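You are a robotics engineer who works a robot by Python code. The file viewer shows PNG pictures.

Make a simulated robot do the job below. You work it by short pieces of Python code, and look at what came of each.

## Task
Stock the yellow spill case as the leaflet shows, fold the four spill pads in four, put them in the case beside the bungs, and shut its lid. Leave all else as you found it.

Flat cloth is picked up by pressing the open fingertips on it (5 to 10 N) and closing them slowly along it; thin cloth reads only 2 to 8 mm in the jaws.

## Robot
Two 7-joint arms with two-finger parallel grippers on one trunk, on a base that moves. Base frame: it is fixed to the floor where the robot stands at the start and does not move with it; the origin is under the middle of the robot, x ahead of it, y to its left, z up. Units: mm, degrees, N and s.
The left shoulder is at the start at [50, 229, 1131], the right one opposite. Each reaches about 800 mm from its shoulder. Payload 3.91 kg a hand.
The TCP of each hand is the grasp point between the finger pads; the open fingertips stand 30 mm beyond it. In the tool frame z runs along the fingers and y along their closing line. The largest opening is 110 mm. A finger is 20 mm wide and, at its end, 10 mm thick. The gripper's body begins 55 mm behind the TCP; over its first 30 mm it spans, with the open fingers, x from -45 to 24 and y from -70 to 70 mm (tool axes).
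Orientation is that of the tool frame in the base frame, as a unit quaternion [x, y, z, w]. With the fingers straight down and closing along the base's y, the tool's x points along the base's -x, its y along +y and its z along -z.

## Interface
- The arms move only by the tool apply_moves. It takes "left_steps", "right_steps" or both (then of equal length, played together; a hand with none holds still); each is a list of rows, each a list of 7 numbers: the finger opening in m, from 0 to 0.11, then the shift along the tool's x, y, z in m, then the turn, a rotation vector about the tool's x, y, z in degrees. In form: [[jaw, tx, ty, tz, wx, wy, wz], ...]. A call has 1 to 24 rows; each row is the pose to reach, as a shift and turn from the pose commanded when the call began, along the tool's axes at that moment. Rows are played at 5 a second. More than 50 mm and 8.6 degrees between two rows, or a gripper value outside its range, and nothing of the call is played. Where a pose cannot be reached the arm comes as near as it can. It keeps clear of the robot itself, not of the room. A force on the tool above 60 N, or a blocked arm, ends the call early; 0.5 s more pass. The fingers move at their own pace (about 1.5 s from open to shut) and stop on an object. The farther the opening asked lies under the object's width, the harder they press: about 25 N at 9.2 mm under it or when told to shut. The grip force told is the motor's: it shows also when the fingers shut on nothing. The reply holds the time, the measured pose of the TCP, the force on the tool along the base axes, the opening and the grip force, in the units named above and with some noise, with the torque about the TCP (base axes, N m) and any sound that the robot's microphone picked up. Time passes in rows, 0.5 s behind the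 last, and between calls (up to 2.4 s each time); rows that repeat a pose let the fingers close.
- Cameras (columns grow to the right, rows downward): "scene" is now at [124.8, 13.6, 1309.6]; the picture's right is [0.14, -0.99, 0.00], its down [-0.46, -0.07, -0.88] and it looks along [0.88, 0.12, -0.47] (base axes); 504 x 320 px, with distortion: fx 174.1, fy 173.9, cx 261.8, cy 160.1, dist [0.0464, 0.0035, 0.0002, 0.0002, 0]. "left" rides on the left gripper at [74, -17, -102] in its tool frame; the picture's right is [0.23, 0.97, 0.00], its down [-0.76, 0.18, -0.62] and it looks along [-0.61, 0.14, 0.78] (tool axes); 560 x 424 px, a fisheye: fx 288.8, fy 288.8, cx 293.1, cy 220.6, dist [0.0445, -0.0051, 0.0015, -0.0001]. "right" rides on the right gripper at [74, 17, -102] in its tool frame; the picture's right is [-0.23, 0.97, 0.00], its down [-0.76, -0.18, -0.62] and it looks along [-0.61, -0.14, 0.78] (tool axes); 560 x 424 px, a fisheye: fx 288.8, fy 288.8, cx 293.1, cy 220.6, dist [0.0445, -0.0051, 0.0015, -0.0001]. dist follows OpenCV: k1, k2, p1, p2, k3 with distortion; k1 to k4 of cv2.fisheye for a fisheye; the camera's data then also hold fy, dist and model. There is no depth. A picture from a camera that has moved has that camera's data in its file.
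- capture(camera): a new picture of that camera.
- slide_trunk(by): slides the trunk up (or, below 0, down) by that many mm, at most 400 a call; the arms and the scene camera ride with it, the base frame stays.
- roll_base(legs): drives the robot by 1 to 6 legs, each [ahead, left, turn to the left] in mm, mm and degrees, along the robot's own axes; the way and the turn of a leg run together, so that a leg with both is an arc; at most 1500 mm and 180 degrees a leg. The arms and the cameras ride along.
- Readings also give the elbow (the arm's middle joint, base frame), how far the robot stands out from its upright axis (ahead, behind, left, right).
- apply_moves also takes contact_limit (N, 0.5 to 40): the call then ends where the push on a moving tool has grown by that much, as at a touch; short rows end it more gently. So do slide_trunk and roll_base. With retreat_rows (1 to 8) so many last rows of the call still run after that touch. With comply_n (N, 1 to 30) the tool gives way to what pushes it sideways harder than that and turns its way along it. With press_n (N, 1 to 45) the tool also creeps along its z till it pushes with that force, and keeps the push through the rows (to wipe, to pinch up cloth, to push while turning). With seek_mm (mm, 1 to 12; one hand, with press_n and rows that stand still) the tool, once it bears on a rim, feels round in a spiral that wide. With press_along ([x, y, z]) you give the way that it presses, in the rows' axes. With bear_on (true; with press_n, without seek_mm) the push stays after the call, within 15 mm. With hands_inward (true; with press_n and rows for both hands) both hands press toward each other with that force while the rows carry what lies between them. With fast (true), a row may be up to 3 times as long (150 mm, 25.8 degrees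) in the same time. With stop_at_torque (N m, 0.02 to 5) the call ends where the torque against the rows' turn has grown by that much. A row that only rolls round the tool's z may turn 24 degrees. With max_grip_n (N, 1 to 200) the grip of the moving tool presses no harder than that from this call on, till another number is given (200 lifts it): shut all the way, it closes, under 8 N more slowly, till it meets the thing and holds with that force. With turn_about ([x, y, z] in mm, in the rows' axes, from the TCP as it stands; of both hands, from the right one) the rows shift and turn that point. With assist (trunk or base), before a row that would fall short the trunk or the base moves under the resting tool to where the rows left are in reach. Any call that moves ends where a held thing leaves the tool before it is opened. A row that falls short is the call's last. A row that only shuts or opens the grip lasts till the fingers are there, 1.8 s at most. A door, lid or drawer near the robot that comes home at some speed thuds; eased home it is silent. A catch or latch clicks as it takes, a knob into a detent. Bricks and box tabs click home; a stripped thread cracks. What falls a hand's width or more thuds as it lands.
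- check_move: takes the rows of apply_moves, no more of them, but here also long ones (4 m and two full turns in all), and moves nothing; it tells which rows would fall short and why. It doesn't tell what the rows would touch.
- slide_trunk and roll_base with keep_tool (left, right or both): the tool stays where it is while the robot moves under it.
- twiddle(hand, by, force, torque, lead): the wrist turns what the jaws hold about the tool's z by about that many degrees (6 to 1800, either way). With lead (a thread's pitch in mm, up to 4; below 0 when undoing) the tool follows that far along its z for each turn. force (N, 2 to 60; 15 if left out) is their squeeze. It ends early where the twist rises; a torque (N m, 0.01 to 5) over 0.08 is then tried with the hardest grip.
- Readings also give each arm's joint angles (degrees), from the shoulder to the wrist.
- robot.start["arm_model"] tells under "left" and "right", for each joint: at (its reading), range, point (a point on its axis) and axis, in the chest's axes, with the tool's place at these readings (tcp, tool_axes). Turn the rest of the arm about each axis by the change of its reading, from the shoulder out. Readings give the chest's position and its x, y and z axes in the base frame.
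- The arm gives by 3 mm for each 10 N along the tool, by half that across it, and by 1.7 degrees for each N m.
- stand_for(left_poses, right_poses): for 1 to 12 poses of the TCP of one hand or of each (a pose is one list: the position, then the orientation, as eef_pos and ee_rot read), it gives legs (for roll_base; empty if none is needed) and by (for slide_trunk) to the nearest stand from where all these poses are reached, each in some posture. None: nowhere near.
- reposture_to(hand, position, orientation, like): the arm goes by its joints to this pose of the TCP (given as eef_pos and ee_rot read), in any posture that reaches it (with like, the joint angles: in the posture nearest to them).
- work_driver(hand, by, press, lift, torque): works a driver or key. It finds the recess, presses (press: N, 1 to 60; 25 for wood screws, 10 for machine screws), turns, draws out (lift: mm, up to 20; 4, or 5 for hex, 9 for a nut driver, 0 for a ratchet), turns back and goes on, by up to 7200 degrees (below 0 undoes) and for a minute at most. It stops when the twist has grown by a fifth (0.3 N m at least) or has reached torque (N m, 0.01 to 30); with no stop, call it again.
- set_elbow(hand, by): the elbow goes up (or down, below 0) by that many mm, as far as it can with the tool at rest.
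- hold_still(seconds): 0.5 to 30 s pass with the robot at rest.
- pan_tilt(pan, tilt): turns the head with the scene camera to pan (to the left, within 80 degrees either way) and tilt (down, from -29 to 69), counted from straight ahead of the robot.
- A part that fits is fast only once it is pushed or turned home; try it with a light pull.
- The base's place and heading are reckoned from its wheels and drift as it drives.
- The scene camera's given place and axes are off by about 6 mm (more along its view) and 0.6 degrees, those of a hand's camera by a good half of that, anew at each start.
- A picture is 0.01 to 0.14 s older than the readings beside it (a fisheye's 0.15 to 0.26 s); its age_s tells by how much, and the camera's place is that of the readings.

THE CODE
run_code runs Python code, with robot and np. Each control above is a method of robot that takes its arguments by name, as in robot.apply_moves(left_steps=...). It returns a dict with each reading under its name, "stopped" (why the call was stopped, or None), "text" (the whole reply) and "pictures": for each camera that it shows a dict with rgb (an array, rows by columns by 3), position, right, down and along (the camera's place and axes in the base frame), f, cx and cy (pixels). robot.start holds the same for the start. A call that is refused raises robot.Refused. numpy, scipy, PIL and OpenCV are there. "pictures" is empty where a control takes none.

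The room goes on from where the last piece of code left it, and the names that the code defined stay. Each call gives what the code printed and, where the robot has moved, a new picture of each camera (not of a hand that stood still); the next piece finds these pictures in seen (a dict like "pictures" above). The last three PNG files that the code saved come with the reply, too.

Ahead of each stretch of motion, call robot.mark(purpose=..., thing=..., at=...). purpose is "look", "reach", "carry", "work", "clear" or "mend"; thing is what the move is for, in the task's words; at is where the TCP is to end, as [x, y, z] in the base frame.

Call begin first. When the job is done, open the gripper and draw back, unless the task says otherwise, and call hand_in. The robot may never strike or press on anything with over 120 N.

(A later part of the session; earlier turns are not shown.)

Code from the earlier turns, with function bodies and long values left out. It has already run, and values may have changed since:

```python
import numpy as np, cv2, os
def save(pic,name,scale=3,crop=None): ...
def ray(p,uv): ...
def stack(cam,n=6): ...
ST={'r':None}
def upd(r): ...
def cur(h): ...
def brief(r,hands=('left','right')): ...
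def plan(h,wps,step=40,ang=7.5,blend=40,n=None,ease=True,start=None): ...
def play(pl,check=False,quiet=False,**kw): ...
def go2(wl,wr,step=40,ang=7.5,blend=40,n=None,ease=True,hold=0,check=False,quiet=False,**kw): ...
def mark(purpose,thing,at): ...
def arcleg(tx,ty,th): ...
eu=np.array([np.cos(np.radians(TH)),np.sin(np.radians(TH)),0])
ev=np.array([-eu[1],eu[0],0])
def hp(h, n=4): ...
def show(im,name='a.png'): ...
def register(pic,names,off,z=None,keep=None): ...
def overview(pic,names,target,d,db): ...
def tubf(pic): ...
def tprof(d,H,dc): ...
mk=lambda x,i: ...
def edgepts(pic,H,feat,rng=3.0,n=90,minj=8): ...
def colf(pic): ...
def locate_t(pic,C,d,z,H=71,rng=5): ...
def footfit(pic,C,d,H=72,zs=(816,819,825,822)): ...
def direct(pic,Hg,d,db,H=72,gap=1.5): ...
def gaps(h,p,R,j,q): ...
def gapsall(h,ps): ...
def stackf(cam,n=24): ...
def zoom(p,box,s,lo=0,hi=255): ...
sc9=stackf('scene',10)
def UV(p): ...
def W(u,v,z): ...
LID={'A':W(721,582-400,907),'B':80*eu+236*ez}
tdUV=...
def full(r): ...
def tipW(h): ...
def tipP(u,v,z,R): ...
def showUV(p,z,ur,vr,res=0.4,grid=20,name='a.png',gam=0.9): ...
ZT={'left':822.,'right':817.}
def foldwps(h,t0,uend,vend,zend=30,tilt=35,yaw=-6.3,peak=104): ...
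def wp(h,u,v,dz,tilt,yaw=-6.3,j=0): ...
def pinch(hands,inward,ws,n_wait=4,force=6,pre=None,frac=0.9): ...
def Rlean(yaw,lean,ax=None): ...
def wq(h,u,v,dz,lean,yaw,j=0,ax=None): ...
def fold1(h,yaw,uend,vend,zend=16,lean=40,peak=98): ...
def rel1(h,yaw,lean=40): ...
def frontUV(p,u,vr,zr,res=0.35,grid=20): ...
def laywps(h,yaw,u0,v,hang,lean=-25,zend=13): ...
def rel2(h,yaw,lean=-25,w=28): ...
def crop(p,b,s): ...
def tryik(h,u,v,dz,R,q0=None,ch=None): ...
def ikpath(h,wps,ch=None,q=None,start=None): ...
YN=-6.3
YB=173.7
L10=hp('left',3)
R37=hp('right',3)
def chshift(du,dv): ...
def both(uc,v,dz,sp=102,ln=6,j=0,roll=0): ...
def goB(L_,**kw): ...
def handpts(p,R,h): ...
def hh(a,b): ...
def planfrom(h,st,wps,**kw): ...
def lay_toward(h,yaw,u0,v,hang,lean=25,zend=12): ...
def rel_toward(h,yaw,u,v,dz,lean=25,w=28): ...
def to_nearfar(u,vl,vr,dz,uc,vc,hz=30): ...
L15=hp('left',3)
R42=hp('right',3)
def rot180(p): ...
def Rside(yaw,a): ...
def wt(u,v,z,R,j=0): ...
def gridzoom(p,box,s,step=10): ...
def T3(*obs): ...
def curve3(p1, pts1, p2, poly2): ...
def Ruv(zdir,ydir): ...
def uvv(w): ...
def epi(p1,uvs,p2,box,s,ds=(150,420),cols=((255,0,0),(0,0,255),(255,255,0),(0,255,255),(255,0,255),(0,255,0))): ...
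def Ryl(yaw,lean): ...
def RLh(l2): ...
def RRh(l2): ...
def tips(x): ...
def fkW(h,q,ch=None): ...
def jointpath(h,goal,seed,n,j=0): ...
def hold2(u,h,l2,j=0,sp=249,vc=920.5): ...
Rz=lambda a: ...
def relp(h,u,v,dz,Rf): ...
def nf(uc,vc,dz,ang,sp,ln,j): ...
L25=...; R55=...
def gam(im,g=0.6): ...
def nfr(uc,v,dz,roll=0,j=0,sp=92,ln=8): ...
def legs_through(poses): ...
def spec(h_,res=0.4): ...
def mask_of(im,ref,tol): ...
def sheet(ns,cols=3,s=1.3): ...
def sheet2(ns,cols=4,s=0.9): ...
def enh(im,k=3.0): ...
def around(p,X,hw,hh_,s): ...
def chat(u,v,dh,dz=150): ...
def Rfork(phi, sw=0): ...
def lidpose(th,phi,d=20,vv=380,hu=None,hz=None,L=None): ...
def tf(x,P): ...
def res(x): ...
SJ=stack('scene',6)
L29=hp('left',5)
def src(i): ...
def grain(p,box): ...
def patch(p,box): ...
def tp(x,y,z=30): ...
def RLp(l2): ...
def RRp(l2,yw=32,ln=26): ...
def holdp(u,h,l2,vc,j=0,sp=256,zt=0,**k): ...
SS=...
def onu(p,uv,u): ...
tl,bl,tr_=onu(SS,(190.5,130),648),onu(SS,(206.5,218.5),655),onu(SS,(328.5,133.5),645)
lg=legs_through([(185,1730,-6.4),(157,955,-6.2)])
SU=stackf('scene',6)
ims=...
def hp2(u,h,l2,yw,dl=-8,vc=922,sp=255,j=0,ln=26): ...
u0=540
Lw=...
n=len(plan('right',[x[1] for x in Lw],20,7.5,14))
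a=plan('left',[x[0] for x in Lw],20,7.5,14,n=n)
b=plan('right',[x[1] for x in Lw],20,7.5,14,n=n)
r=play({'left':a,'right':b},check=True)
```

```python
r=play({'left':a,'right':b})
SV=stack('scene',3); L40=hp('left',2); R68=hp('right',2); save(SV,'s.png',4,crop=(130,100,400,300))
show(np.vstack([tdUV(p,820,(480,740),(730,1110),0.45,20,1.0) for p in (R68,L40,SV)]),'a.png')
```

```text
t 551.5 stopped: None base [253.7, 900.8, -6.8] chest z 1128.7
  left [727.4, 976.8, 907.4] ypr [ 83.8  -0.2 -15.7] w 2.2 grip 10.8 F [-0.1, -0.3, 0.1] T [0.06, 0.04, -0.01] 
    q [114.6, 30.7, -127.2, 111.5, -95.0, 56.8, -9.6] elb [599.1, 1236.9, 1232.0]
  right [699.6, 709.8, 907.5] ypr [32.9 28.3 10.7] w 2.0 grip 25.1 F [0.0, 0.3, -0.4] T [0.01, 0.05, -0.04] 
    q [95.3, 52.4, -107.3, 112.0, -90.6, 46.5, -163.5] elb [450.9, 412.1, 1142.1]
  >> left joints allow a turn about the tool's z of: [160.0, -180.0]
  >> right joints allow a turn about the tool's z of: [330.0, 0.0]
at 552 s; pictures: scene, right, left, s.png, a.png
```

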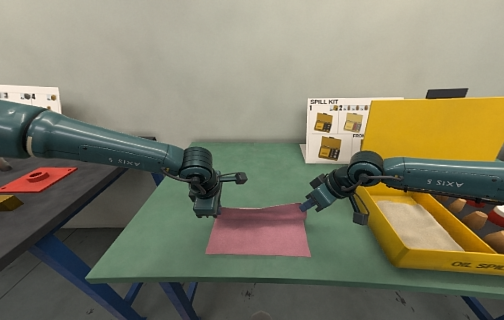

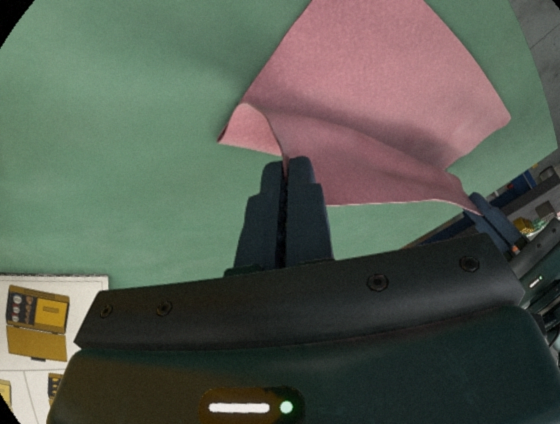

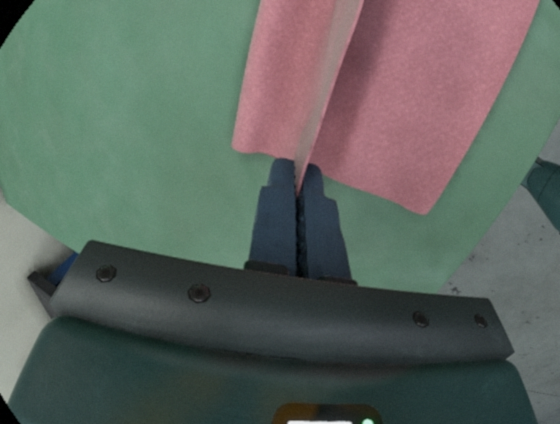

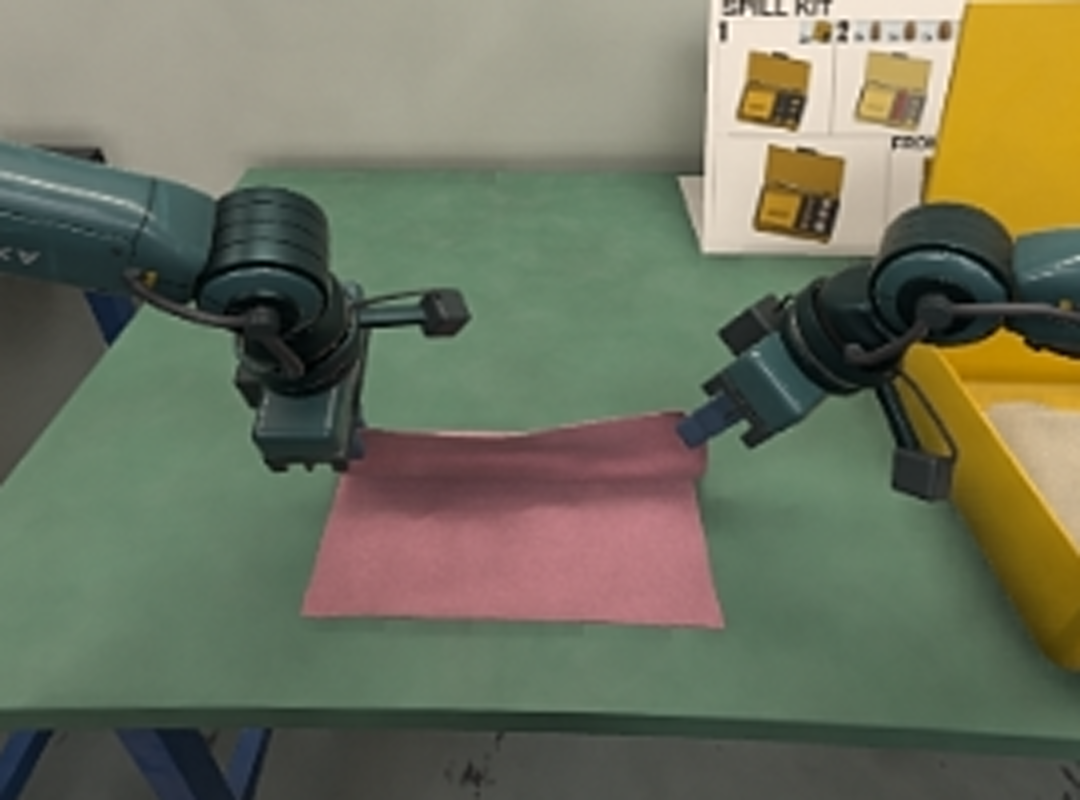

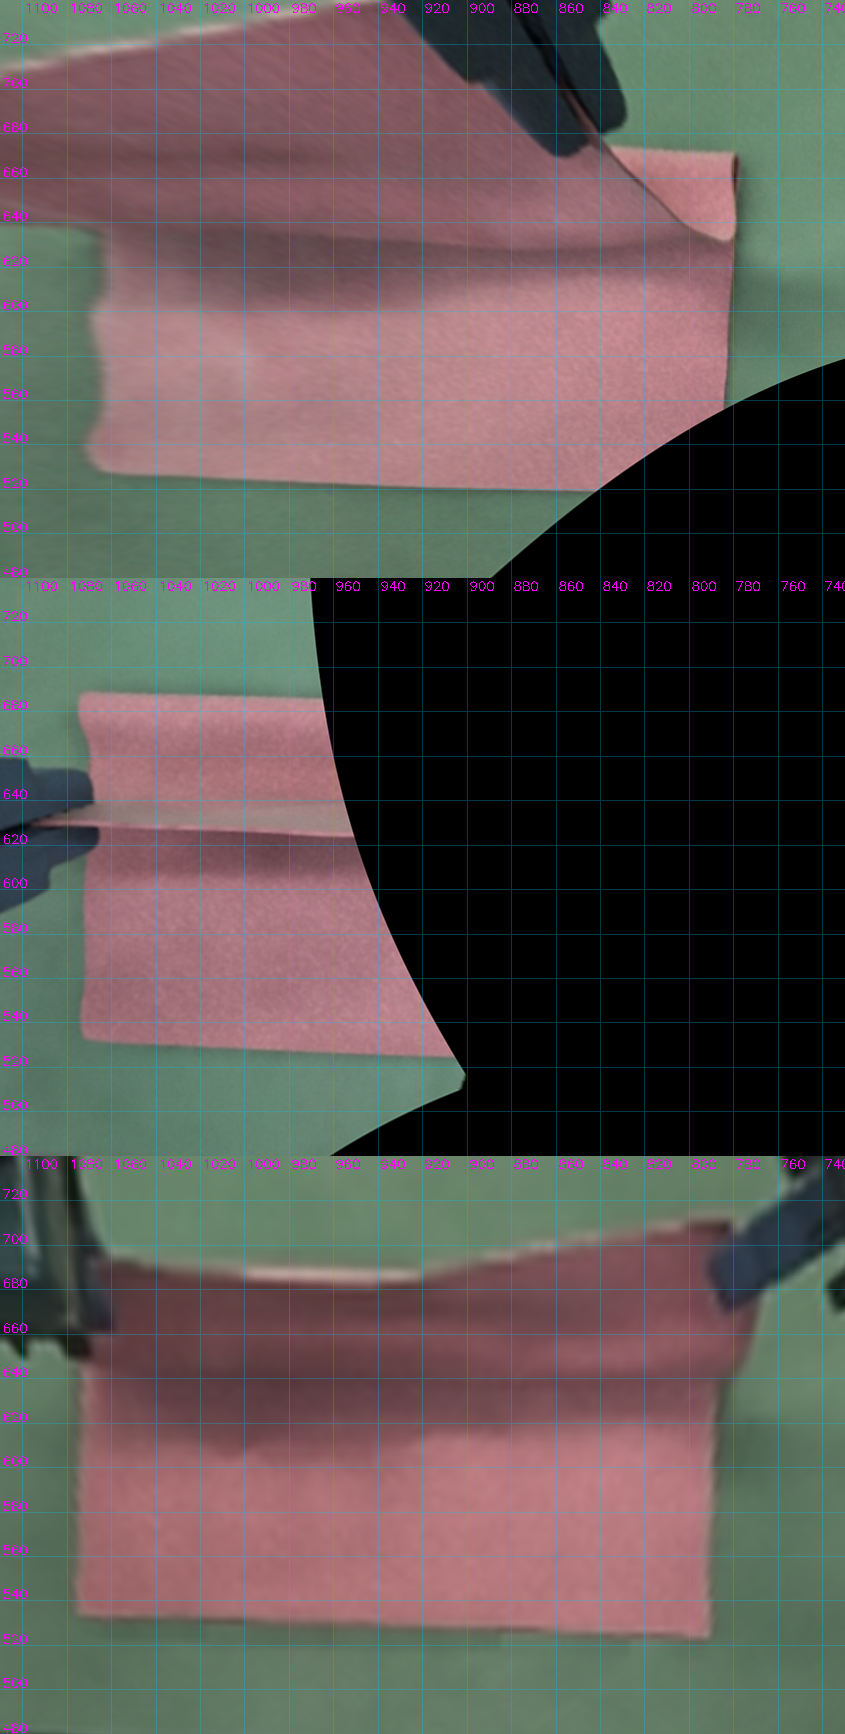

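```python
def RLf(f): return Rz(-3)*RLp(24*f)
def RRf(f): return RRp(24*f,38,26)
Lf=wt(559,1059,ZT['left']+11,RLf(1)); Rf=wt(537,802,ZT['right']+13,RRf(1))
print('lowest hand point',handpts(Lf[0],Lf[1],'left')[:,2].min().round(),handpts(Rf[0],Rf[1],'right')[:,2].min().round(),'min v',(handpts(Rf[0],Rf[1],'right')@ev).min().round())
q,E,J,ps=ikpath('right',[Rf]); print(q.round(),E)
mark('work','fourth spill pad (pink)',W(540,930,858))
if E[0]<1:
    r=go2([wt(590,1055,ZT['left']+36,RLp(20)),Lf],[wt(578,798,ZT['right']+42,RRp(20,35,26)),Rf],step=16,n=8)
    SV=stack('scene',3); L41=hp('left',2); R69=hp('right',2); save(SV,'s.png',4,crop=(130,100,400,300))
    show(np.vstack([tdUV(p,822,(480,720),(730,1110),0.45,20,1.0) for p in (R69,L41,SV)]),'a.png')
```

```text
lowest hand point 885.0 871.0 min v 653.0
[  84.   60. -111.  133. -132.   43. -143.] [0. 0.]
t 553.8 stopped: None base [253.7, 900.8, -6.8] chest z 1129.6
  left [658.4, 994.3, 860.4] ypr [ 80.8   0.2 -24. ] w 2.2 grip 10.4 F [0.2, -0.2, -0.4] T [0.04, 0.07, -0.01] 
    q [104.8, 36.9, -127.6, 129.9, -126.6, 63.2, 11.9] elb [599.1, 1266.1, 1184.1]
  right [608.2, 727.6, 854.3] ypr [43.8 35.1  0. ] w 2.0 grip 25.1 F [-0.1, 0.4, -0.2] T [0.02, 0.05, -0.02] 
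    q [84.7, 59.9, -112.2, 132.7, -132.6, 42.4, -141.7] elb [414.0, 391.0, 1106.0]
  >> left joints allow a turn about the tool's z of: [200.0, -220.0]
  >> right joints allow a turn about the tool's z of: [360.0, -60.0]
at 554 s; pictures: scene, right, left, s.png, a.png
```

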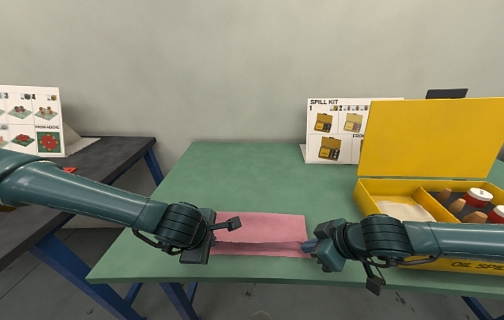

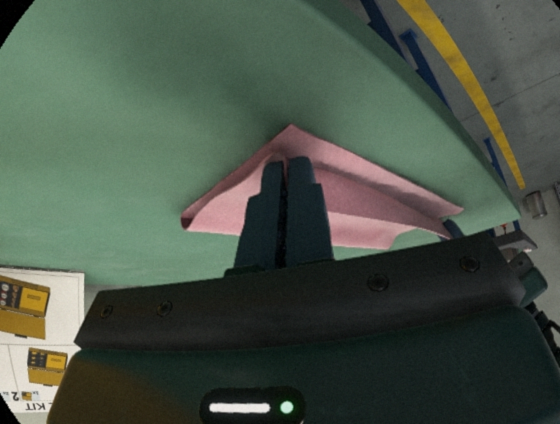

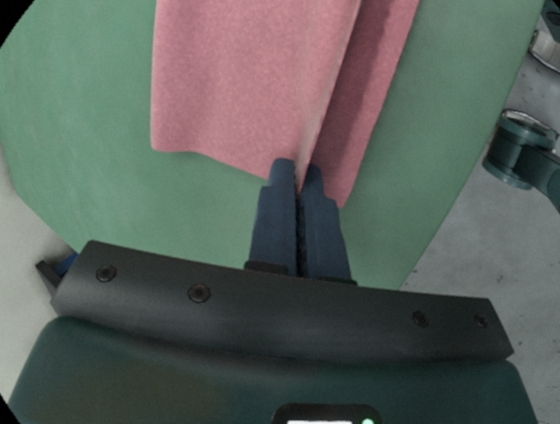

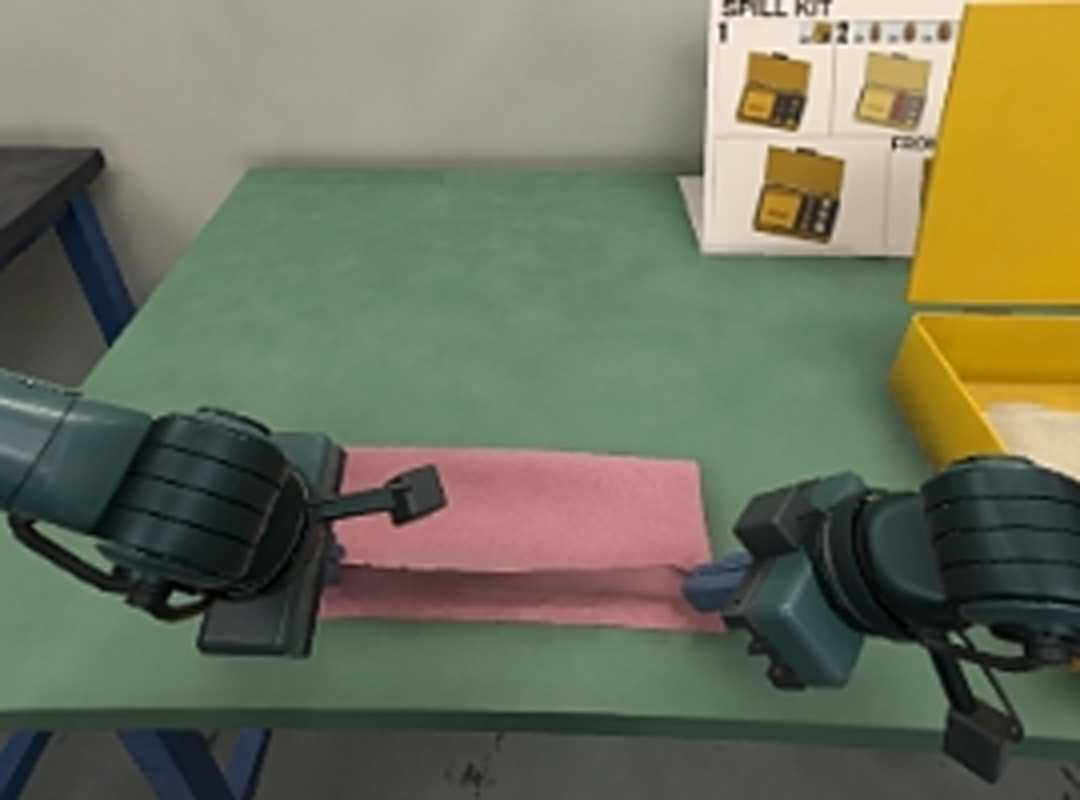

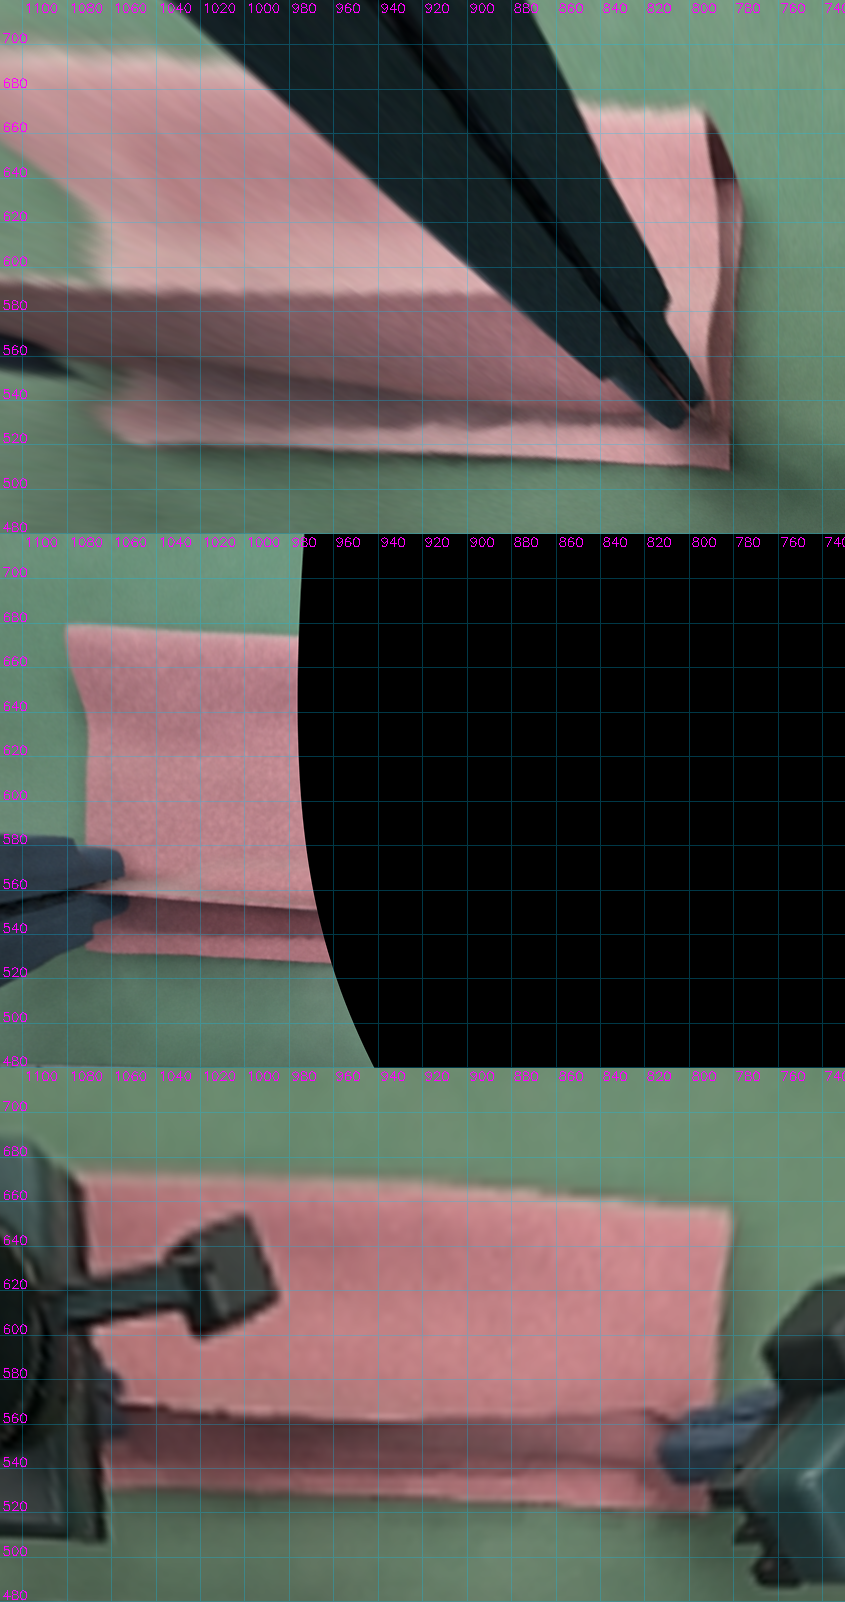

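```python
a=relp('left',559,1059,11,RLf)
b=[wt(535,802,ZT['right']+15,RRf(1),14),wt(530,799,ZT['right']+19,RRf(1),26),wt(521,792,ZT['right']+32,RRf(0.9),30),wt(516,787,ZT['right']+52,RRf(0.7),34)]
fl,fr=nf(596,930,28,-3,94,8,40)
wl=[wt(585,1065,905,Ryl(118,10),38),wt(650,1000,885,Rz(-3)*Rlean(YB-18,-8),40),fl]
wr=[wt(520,815,890,RRp(10,18,14),38),wt(540,895,872,Rz(-3)*Rlean(YN+3,8),40),fr]
n=15
a+=planfrom('left',a[-1],wl,step=40,ang=8,blend=30,n=n); b+=planfrom('right',b[-1],wr,step=40,ang=8,blend=30,n=n)
g=hh(a,b); print(g)
r=play({'left':a,'right':b},check=True)
if min(g)>=20 and 'every row is in reach' in r['text']:
    mark('reach','fourth spill pad (pink)',W(596,930,878))
    r=play({'left':a,'right':b}); print(tipW('left'),tipW('right'))
    L42=hp('left',3); R70=hp('right',3)
    show(np.vstack([tdUV(p,z,(490,700),(750,1110),0.4,20,1.0) for p,z in ((L42,824),(R70,820))]),'a.png')
```

```text
[133, 136, 147, 155, 149, 141, 138, 140, 144, 132, 114, 95, 80, 63, 40, 27, 28, 27, 28]
19 rows; every row is in reach
t 558.0 stopped: None base [253.7, 900.9, -6.8] chest z 1128.5
  left [742.6, 851.5, 879.7] ypr [170.7   7.8   0.1] w 40.3 grip 0.0 F [0.3, -0.2, -0.4] T [0.04, 0.07, -0.02] 
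    q [100.1, 4.8, -118.5, 70.3, -63.2, 72.5, 54.1] elb [635.0, 1096.1, 1173.0]
  right [642.6, 869.1, 873.9] ypr [-9.5  7.7 -0. ] w 40.3 grip 0.0 F [-0.1, 0.6, -0.3] T [-0.08, 0.01, 0.0] 
    q [94.1, 11.9, -106.4, 104.8, -97.9, 74.9, -82.8] elb [574.9, 588.1, 1144.9]
  >> left joints allow a turn about the tool's z of: [230.0, -130.0]
  >> right joints allow a turn about the tool's z of: [260.0, -90.0]
[642.2 926.9 850. ] [549.  933.2 844.2]
at 558 s; pictures: scene, right, left, a.png
```

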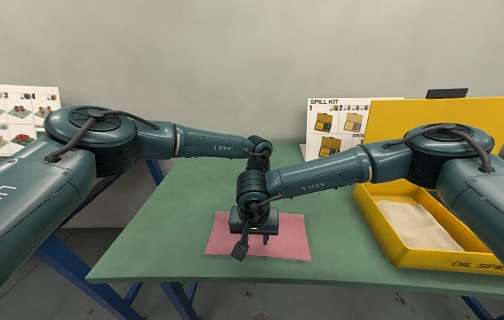

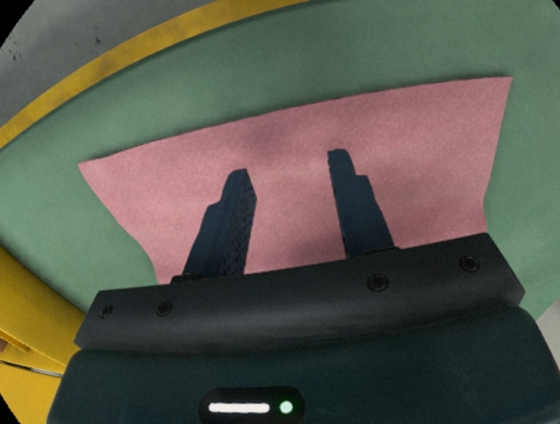

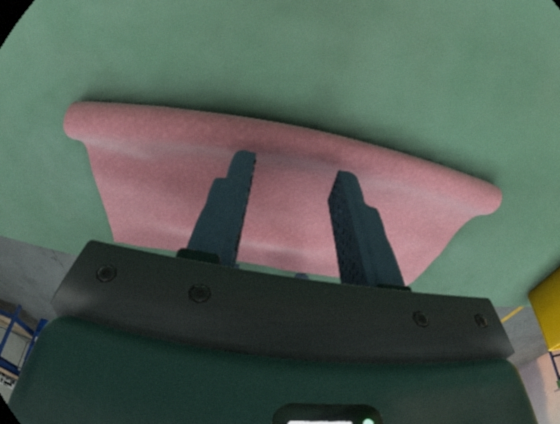

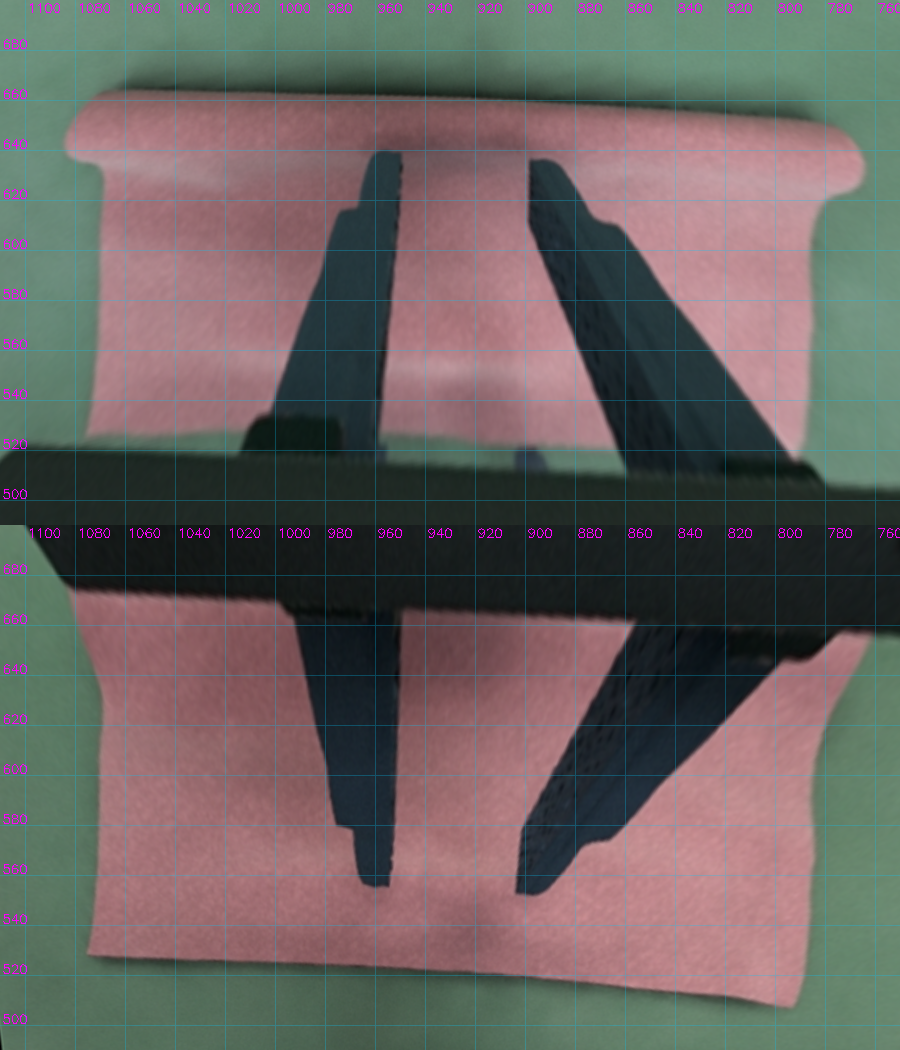

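```python
fl,fr=nf(595,929.5,6,-3,93,8,40)
mark('work','fourth spill pad (pink)',W(595,930,848))
r=go2([fl],[fr],n=2,quiet=True)
r=pinch(['left','right'],{'left':[0,0,0],'right':[0,0,0]},[37,33,29,25,21,17,14,11,8,0,0],n_wait=3,force=7)
print(tipW('left'),tipW('right'))
if min(cur('left')[2],cur('right')[2])>2.5:
    mark('work','fourth spill pad (pink)',W(610,935,1030))
    Lw=[nf(595,930,55,-3,92,8,0),nf(602,932,140,-2.5,92,8,0),nf(610,935,182,-2,92,8,0)]
    r=goB(Lw,step=22)
    _=stack('scene',6); SW=stack('scene',3); L43=hp('left',2); R71=hp('right',2)
    save(SW,'s.png',5,crop=(170,80,340,250))
    show(np.hstack([zoom(L43,(170,20,420,230),3),zoom(R71,(170,20,420,230),3)]),'a.png')
```

```text
t 565.4 stopped: None base [253.7, 900.8, -6.8] chest z 1128.7
  left [740.5, 852.0, 852.9] ypr [170.8   7.8   0.1] w 3.5 grip 24.4 F [0.1, -0.6, 5.8] T [0.05, 0.08, -0.02] 
    q [97.1, 4.2, -119.6, 69.3, -64.8, 70.4, 54.2] elb [637.0, 1092.9, 1157.1]
  right [642.7, 868.2, 849.5] ypr [-9.1  8.2  0.1] w 6.2 grip 17.6 F [0.3, 2.0, 7.2] T [-0.04, 0.0, -0.01] 
    q [91.6, 11.6, -108.5, 103.9, -101.3, 72.7, -82.5] elb [575.9, 589.1, 1131.1]
  >> left joints allow a turn about the tool's z of: [230.0, -130.0]
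  >> right joints allow a turn about the tool's z of: [280.0, -90.0]
[640.1 927.2 823.2] [549.4 932.4 819.8]
t 567.9 stopped: None base [253.7, 900.9, -6.8] chest z 1128.7
  left [757.5, 856.6, 1030.3] ypr [171.3   8.1  -0.1] w 3.3 grip 24.7 F [-2.8, 0.2, -0.5] T [0.05, 0.01, -0.02] 
    q [112.0, 5.9, -110.2, 64.6, -56.4, 89.6, 51.0] elb [619.0, 1103.0, 1238.1]
  right [658.5, 870.0, 1025.8] ypr [-8.4  8.1 -0.2] w 3.3 grip 24.8 F [2.6, 0.3, -0.4] T [-0.09, -0.03, 0.0] 
    q [107.0, 13.4, -92.6, 100.7, -81.7, 88.3, -91.3] elb [561.0, 582.0, 1217.0]
  >> left joints allow a turn about the tool's z of: [230.0, -140.0]
  >> right joints allow a turn about the tool's z of: [300.0, -80.0]
at 569 s; pictures: scene, right, left, s.png, a.png
```

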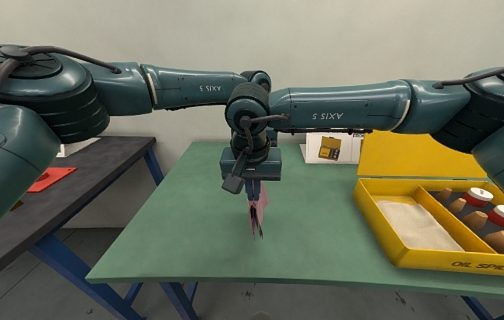

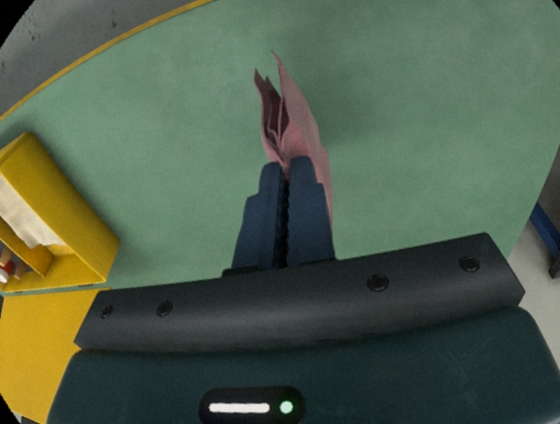

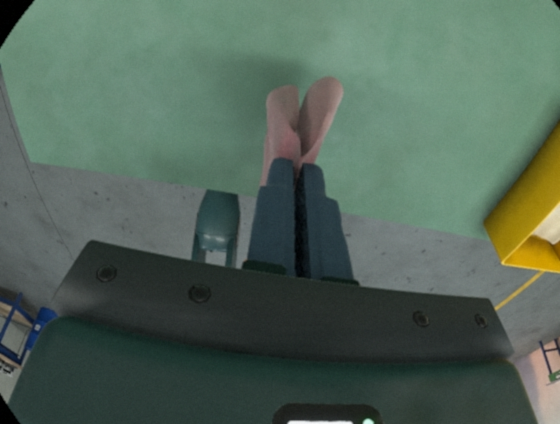

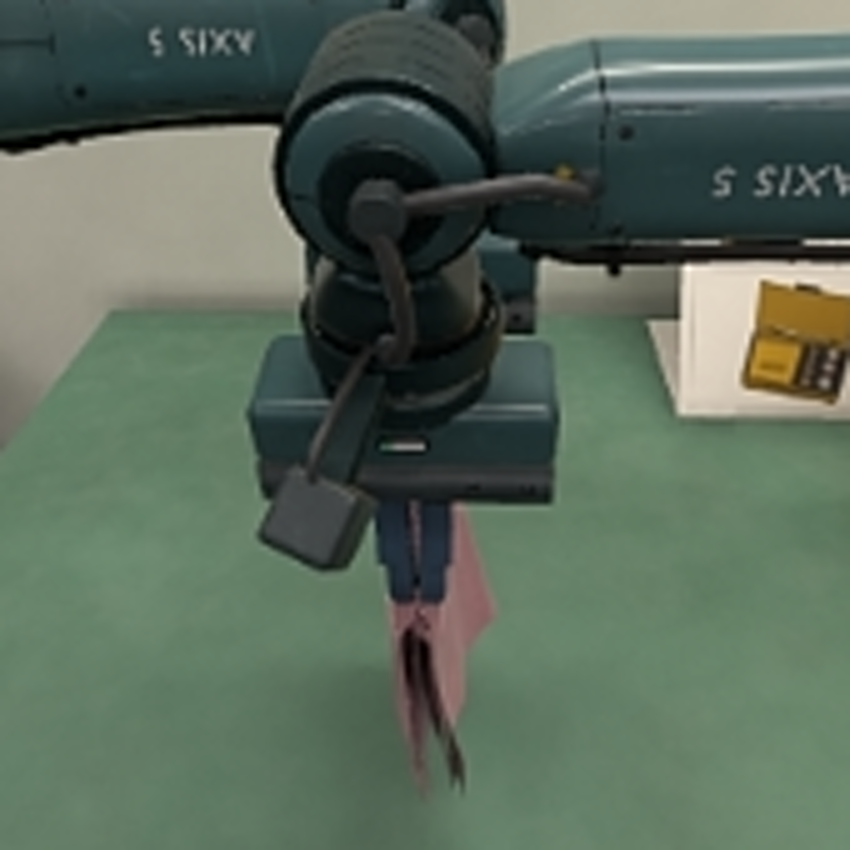

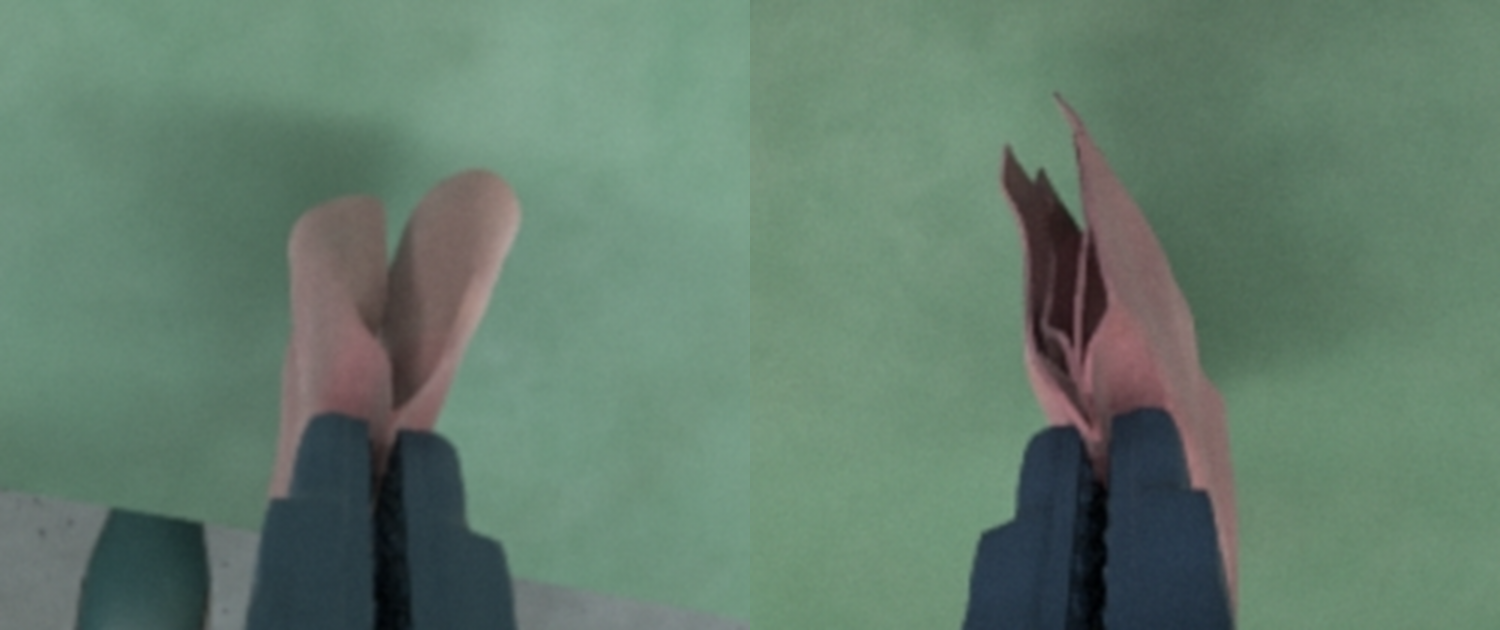

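```python
SW=stackf('scene',8)
show(gridzoom(SW,(345,160,504,285),9,10),'a.png')
print('cream corner far-left');T3((L29,(305.5,252)),(SJ,(236.5,230.7)))
print('cream corner 2');T3((L29,(299,238)),(SJ,(246.5,230.5)))
print('cream near-right');T3((L29,(394.5,196)),(SJ,(247,285.5)))
print('cream far-right');T3((L29,(314,198)),(SJ,(265,245)))
show(np.hstack([tdUV(p,903,(470,800),(330,640),0.5,20,0.9) for p in (SW,R71)]),'b.png')
```

```text
cream corner far-left
[692.5 561.7 844.2] [0.6, 0.3]
cream corner 2
[706.4 521.3 848.5] [0.8, 0.4]
cream near-right
[535.9 414.7 864.2] [0.6, 0.4]
cream far-right
[678.5 423.6 855.5] [1.7, 0.9]
at 569 s; pictures: a.png, b.png
```

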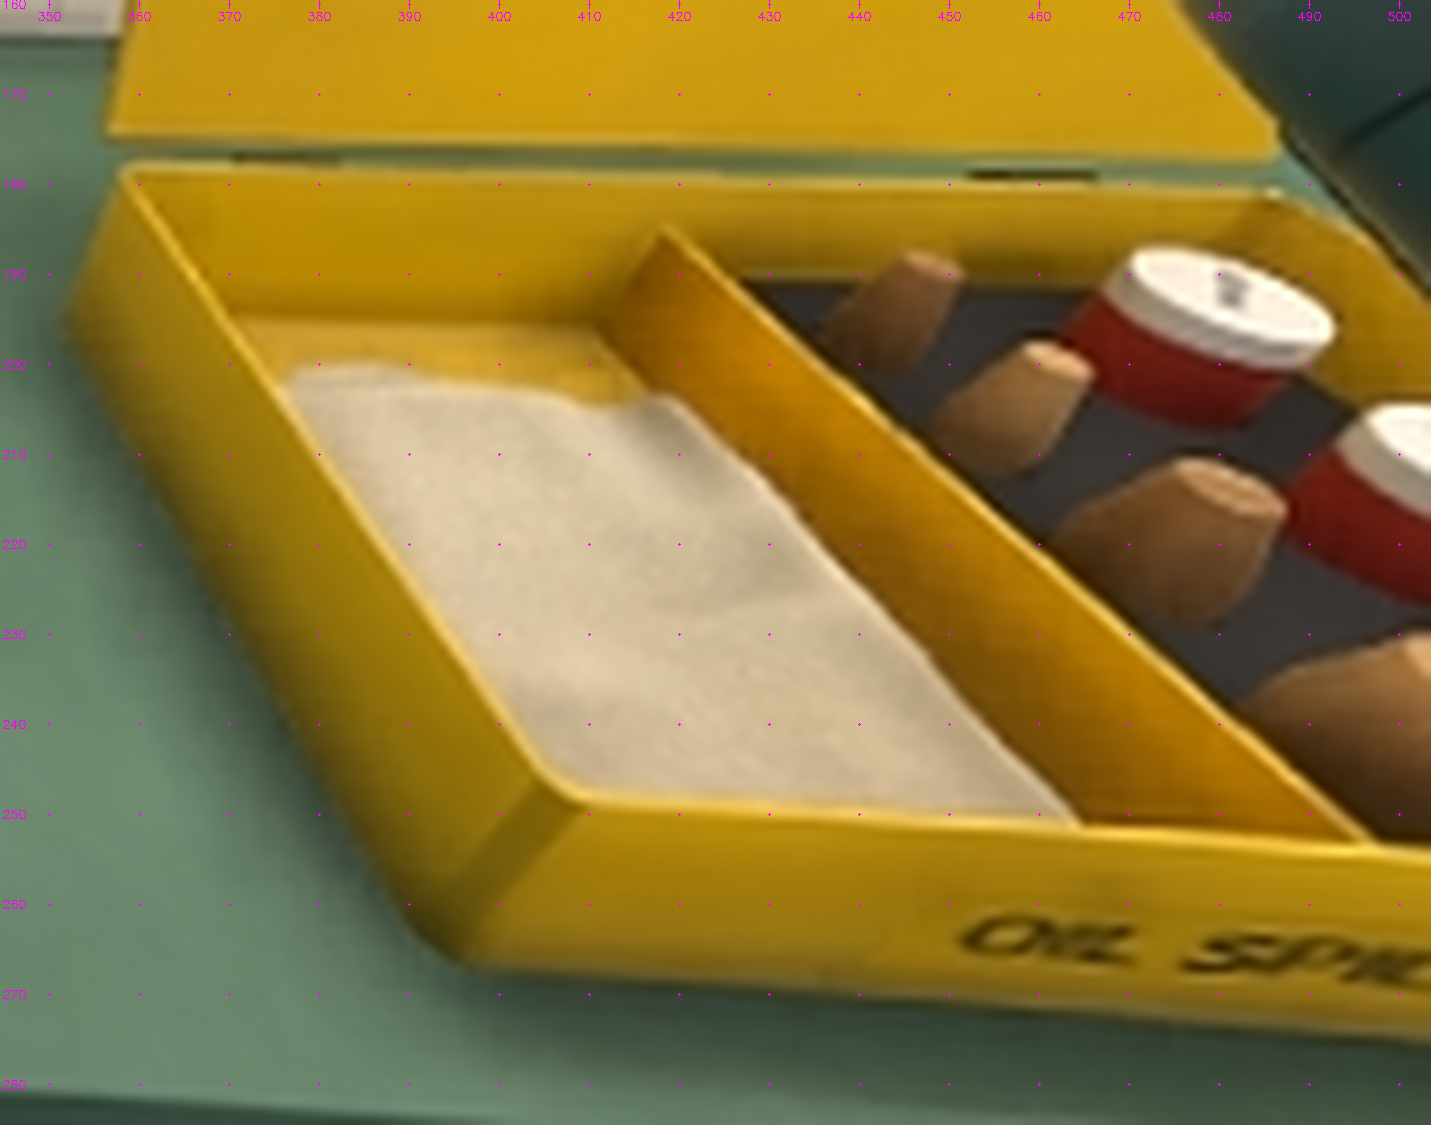

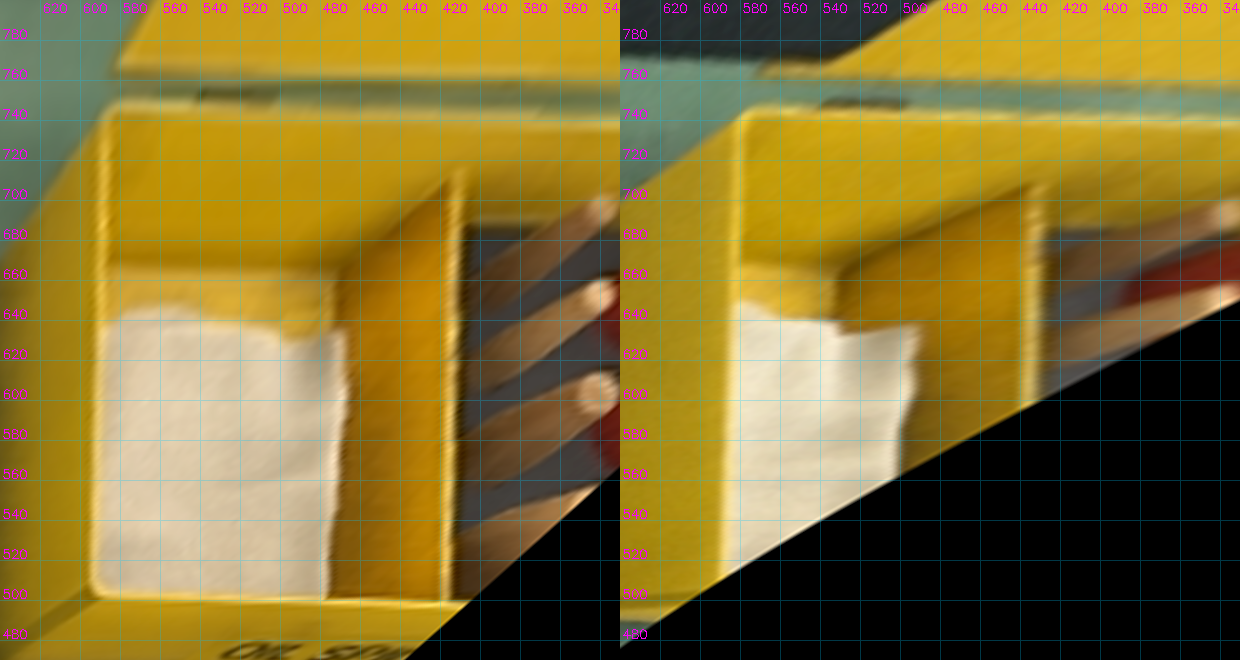

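```python
b0=UV(np.r_[ST['r']['robot x, y, heading'][:2],0]); print(b0.round())
t=W(b0[0]-10,b0[1]-385,0)
mark('carry','fourth spill pad (pink)',W(600,550,1030))
r=upd(robot.roll_base(legs=[arcleg(t[0],t[1],-6.8)])); brief(r,('left','right'))
print(tipW('left'),tipW('right'))
SX=stack('scene',3); L44=hp('left',2); R72=hp('right',2)
save(SX,'s.png',4,crop=(170,110,420,280))
show(np.hstack([tdUV(p,903,(470,780),(350,630),0.5,20,0.9) for p in (L44,R72,SX)]),'a.png')
```

```text
[155. 923.   0.]
t 572.9 stopped: None base [200.7, 507.3, -6.7] chest z 1128.3
  left [703.3, 464.4, 1030.4] ypr [171.2   7.9  -0.1] w 3.3 grip 24.2 F [-2.2, 0.1, -0.1] T [0.08, 0.07, -0.04] 
    q [112.0, 6.0, -110.2, 64.8, -56.4, 89.5, 51.1] elb [566.1, 710.9, 1238.8]
  right [604.4, 478.3, 1025.2] ypr [-8.5  8.1 -0.1] w 3.3 grip 25.0 F [2.0, 0.3, -0.2] T [-0.1, -0.06, 0.0] 
    q [106.9, 13.4, -92.7, 100.8, -81.7, 88.2, -91.2] elb [507.0, 191.1, 1217.1]
[ 644.9  537.9 1000.7] [553.4 540.6 995.5]
at 573 s; pictures: scene, right, left, s.png, a.png
```

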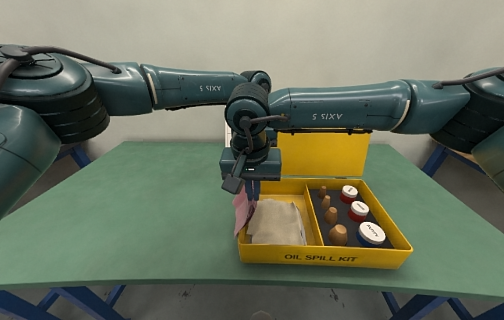

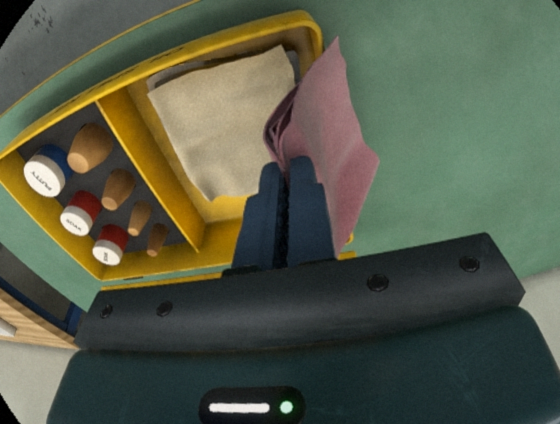

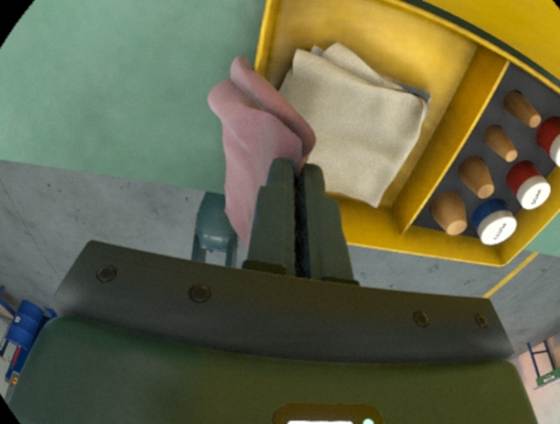

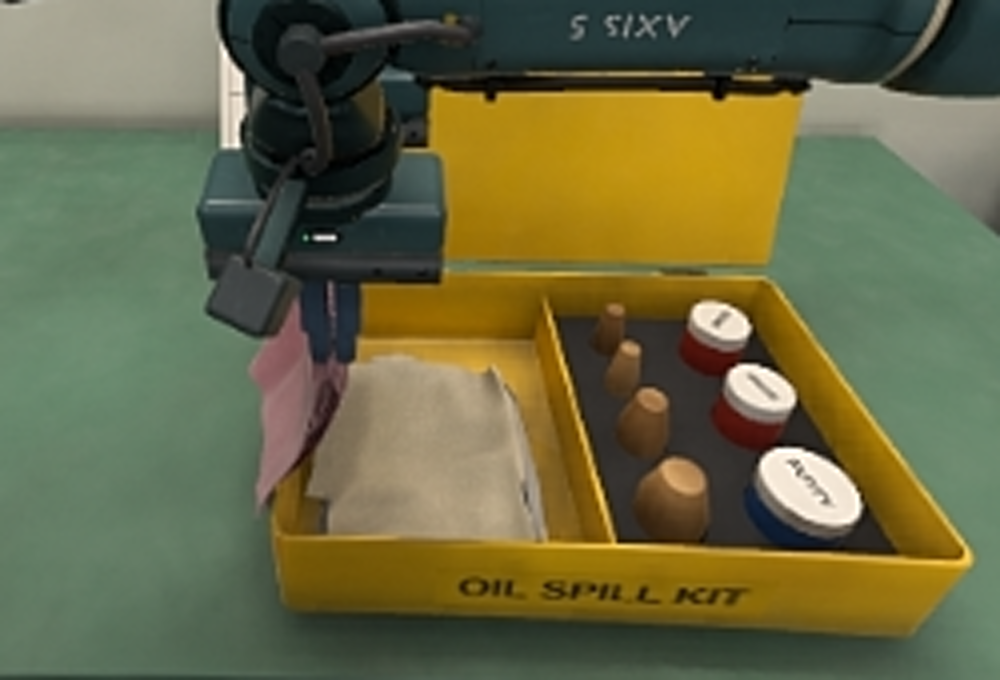

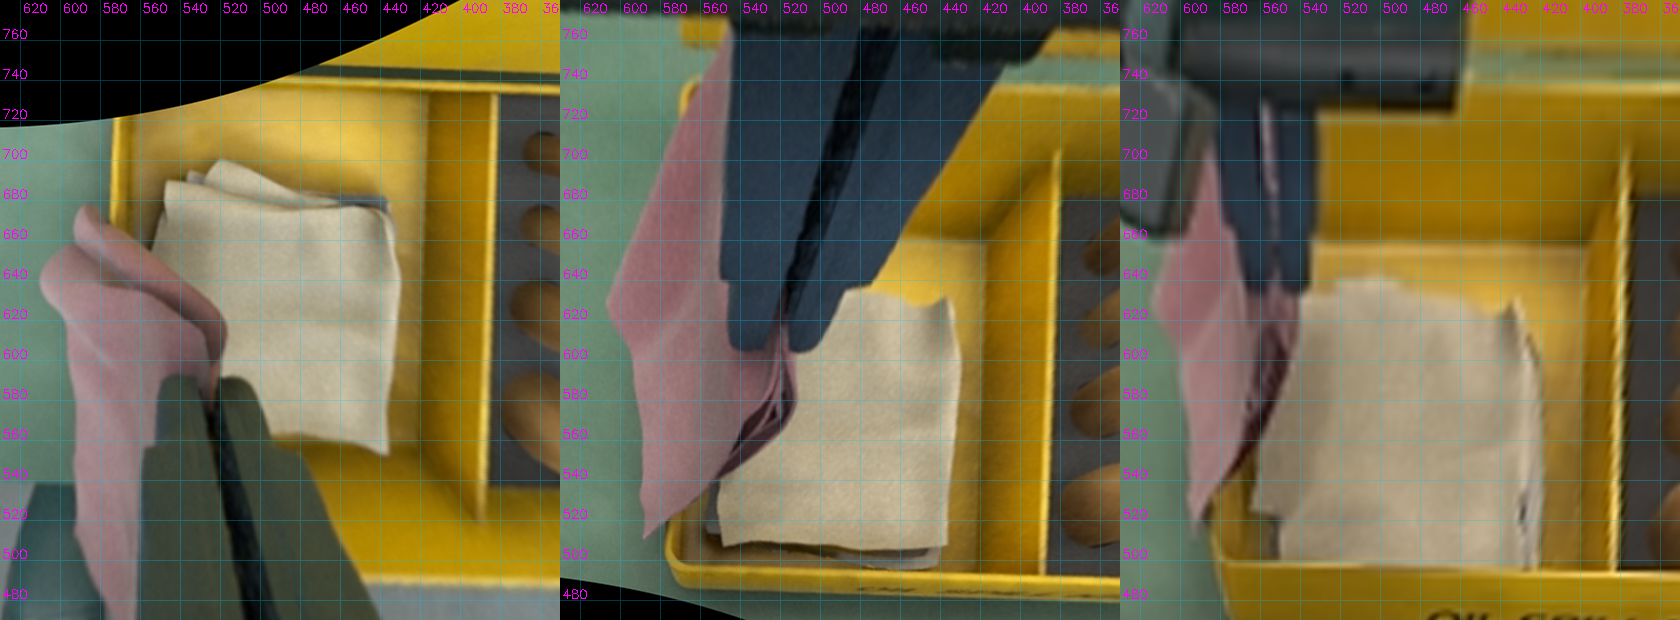

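```python
LID['A']=W(745,175,908); LID['B']=W(76,0,234)
def nfq(v,dz,roll=0,j=0): return both(598,v,dz,sp=90.5,ln=8,j=j,roll=roll)
Lw=[nfq(507,154),nfq(470,115,2),nfq(444,78,4),nfq(420,47,6)]
a=plan('left',[x[0] for x in Lw],16,7.5,15); n=len(a); b=plan('right',[x[1] for x in Lw],16,7.5,15,n=n)
gapsall('left',a); print(min(hh(a,b)))
mark('carry','fourth spill pad (pink)',W(598,420,896))
r=play({'left':a,'right':b})
print(tipW('left'),tipW('right'))
save(hp('left',2),'l.png',2); save(stack('scene',2),'s.png',4,crop=(170,110,420,280))
```

```text
min body/cam/arm gap [73.  6. 67.] ik 1.7 q7 51.0 55.0
25
t 576.0 stopped: None base [200.7, 507.5, -6.7] chest z 1130.0
  left [688.6, 343.9, 898.4] ypr [174.4   7.8  -6.1] w 3.3 grip 25.0 F [0.0, 0.0, -0.1] T [0.05, 0.07, -0.03] 
    q [90.9, -23.1, -110.2, 29.2, -69.1, 90.3, 51.2] elb [536.0, 562.0, 1126.9]
  right [590.3, 356.3, 893.5] ypr [-7.3  8.1  6.1] w 3.3 grip 25.2 F [0.1, 0.7, -0.1] T [-0.13, 0.01, -0.02] 
    q [93.0, 39.6, -103.1, 118.1, -100.5, 71.6, -99.5] elb [450.1, 66.1, 1138.9]
  >> left joints allow a turn about the tool's z of: [220.0, -120.0]
  >> right joints allow a turn about the tool's z of: [290.0, -70.0]
[643.4 419.4 868.8] [552.6 421.  864. ]
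at 577 s; pictures: scene, right, left, l.png, s.png
```

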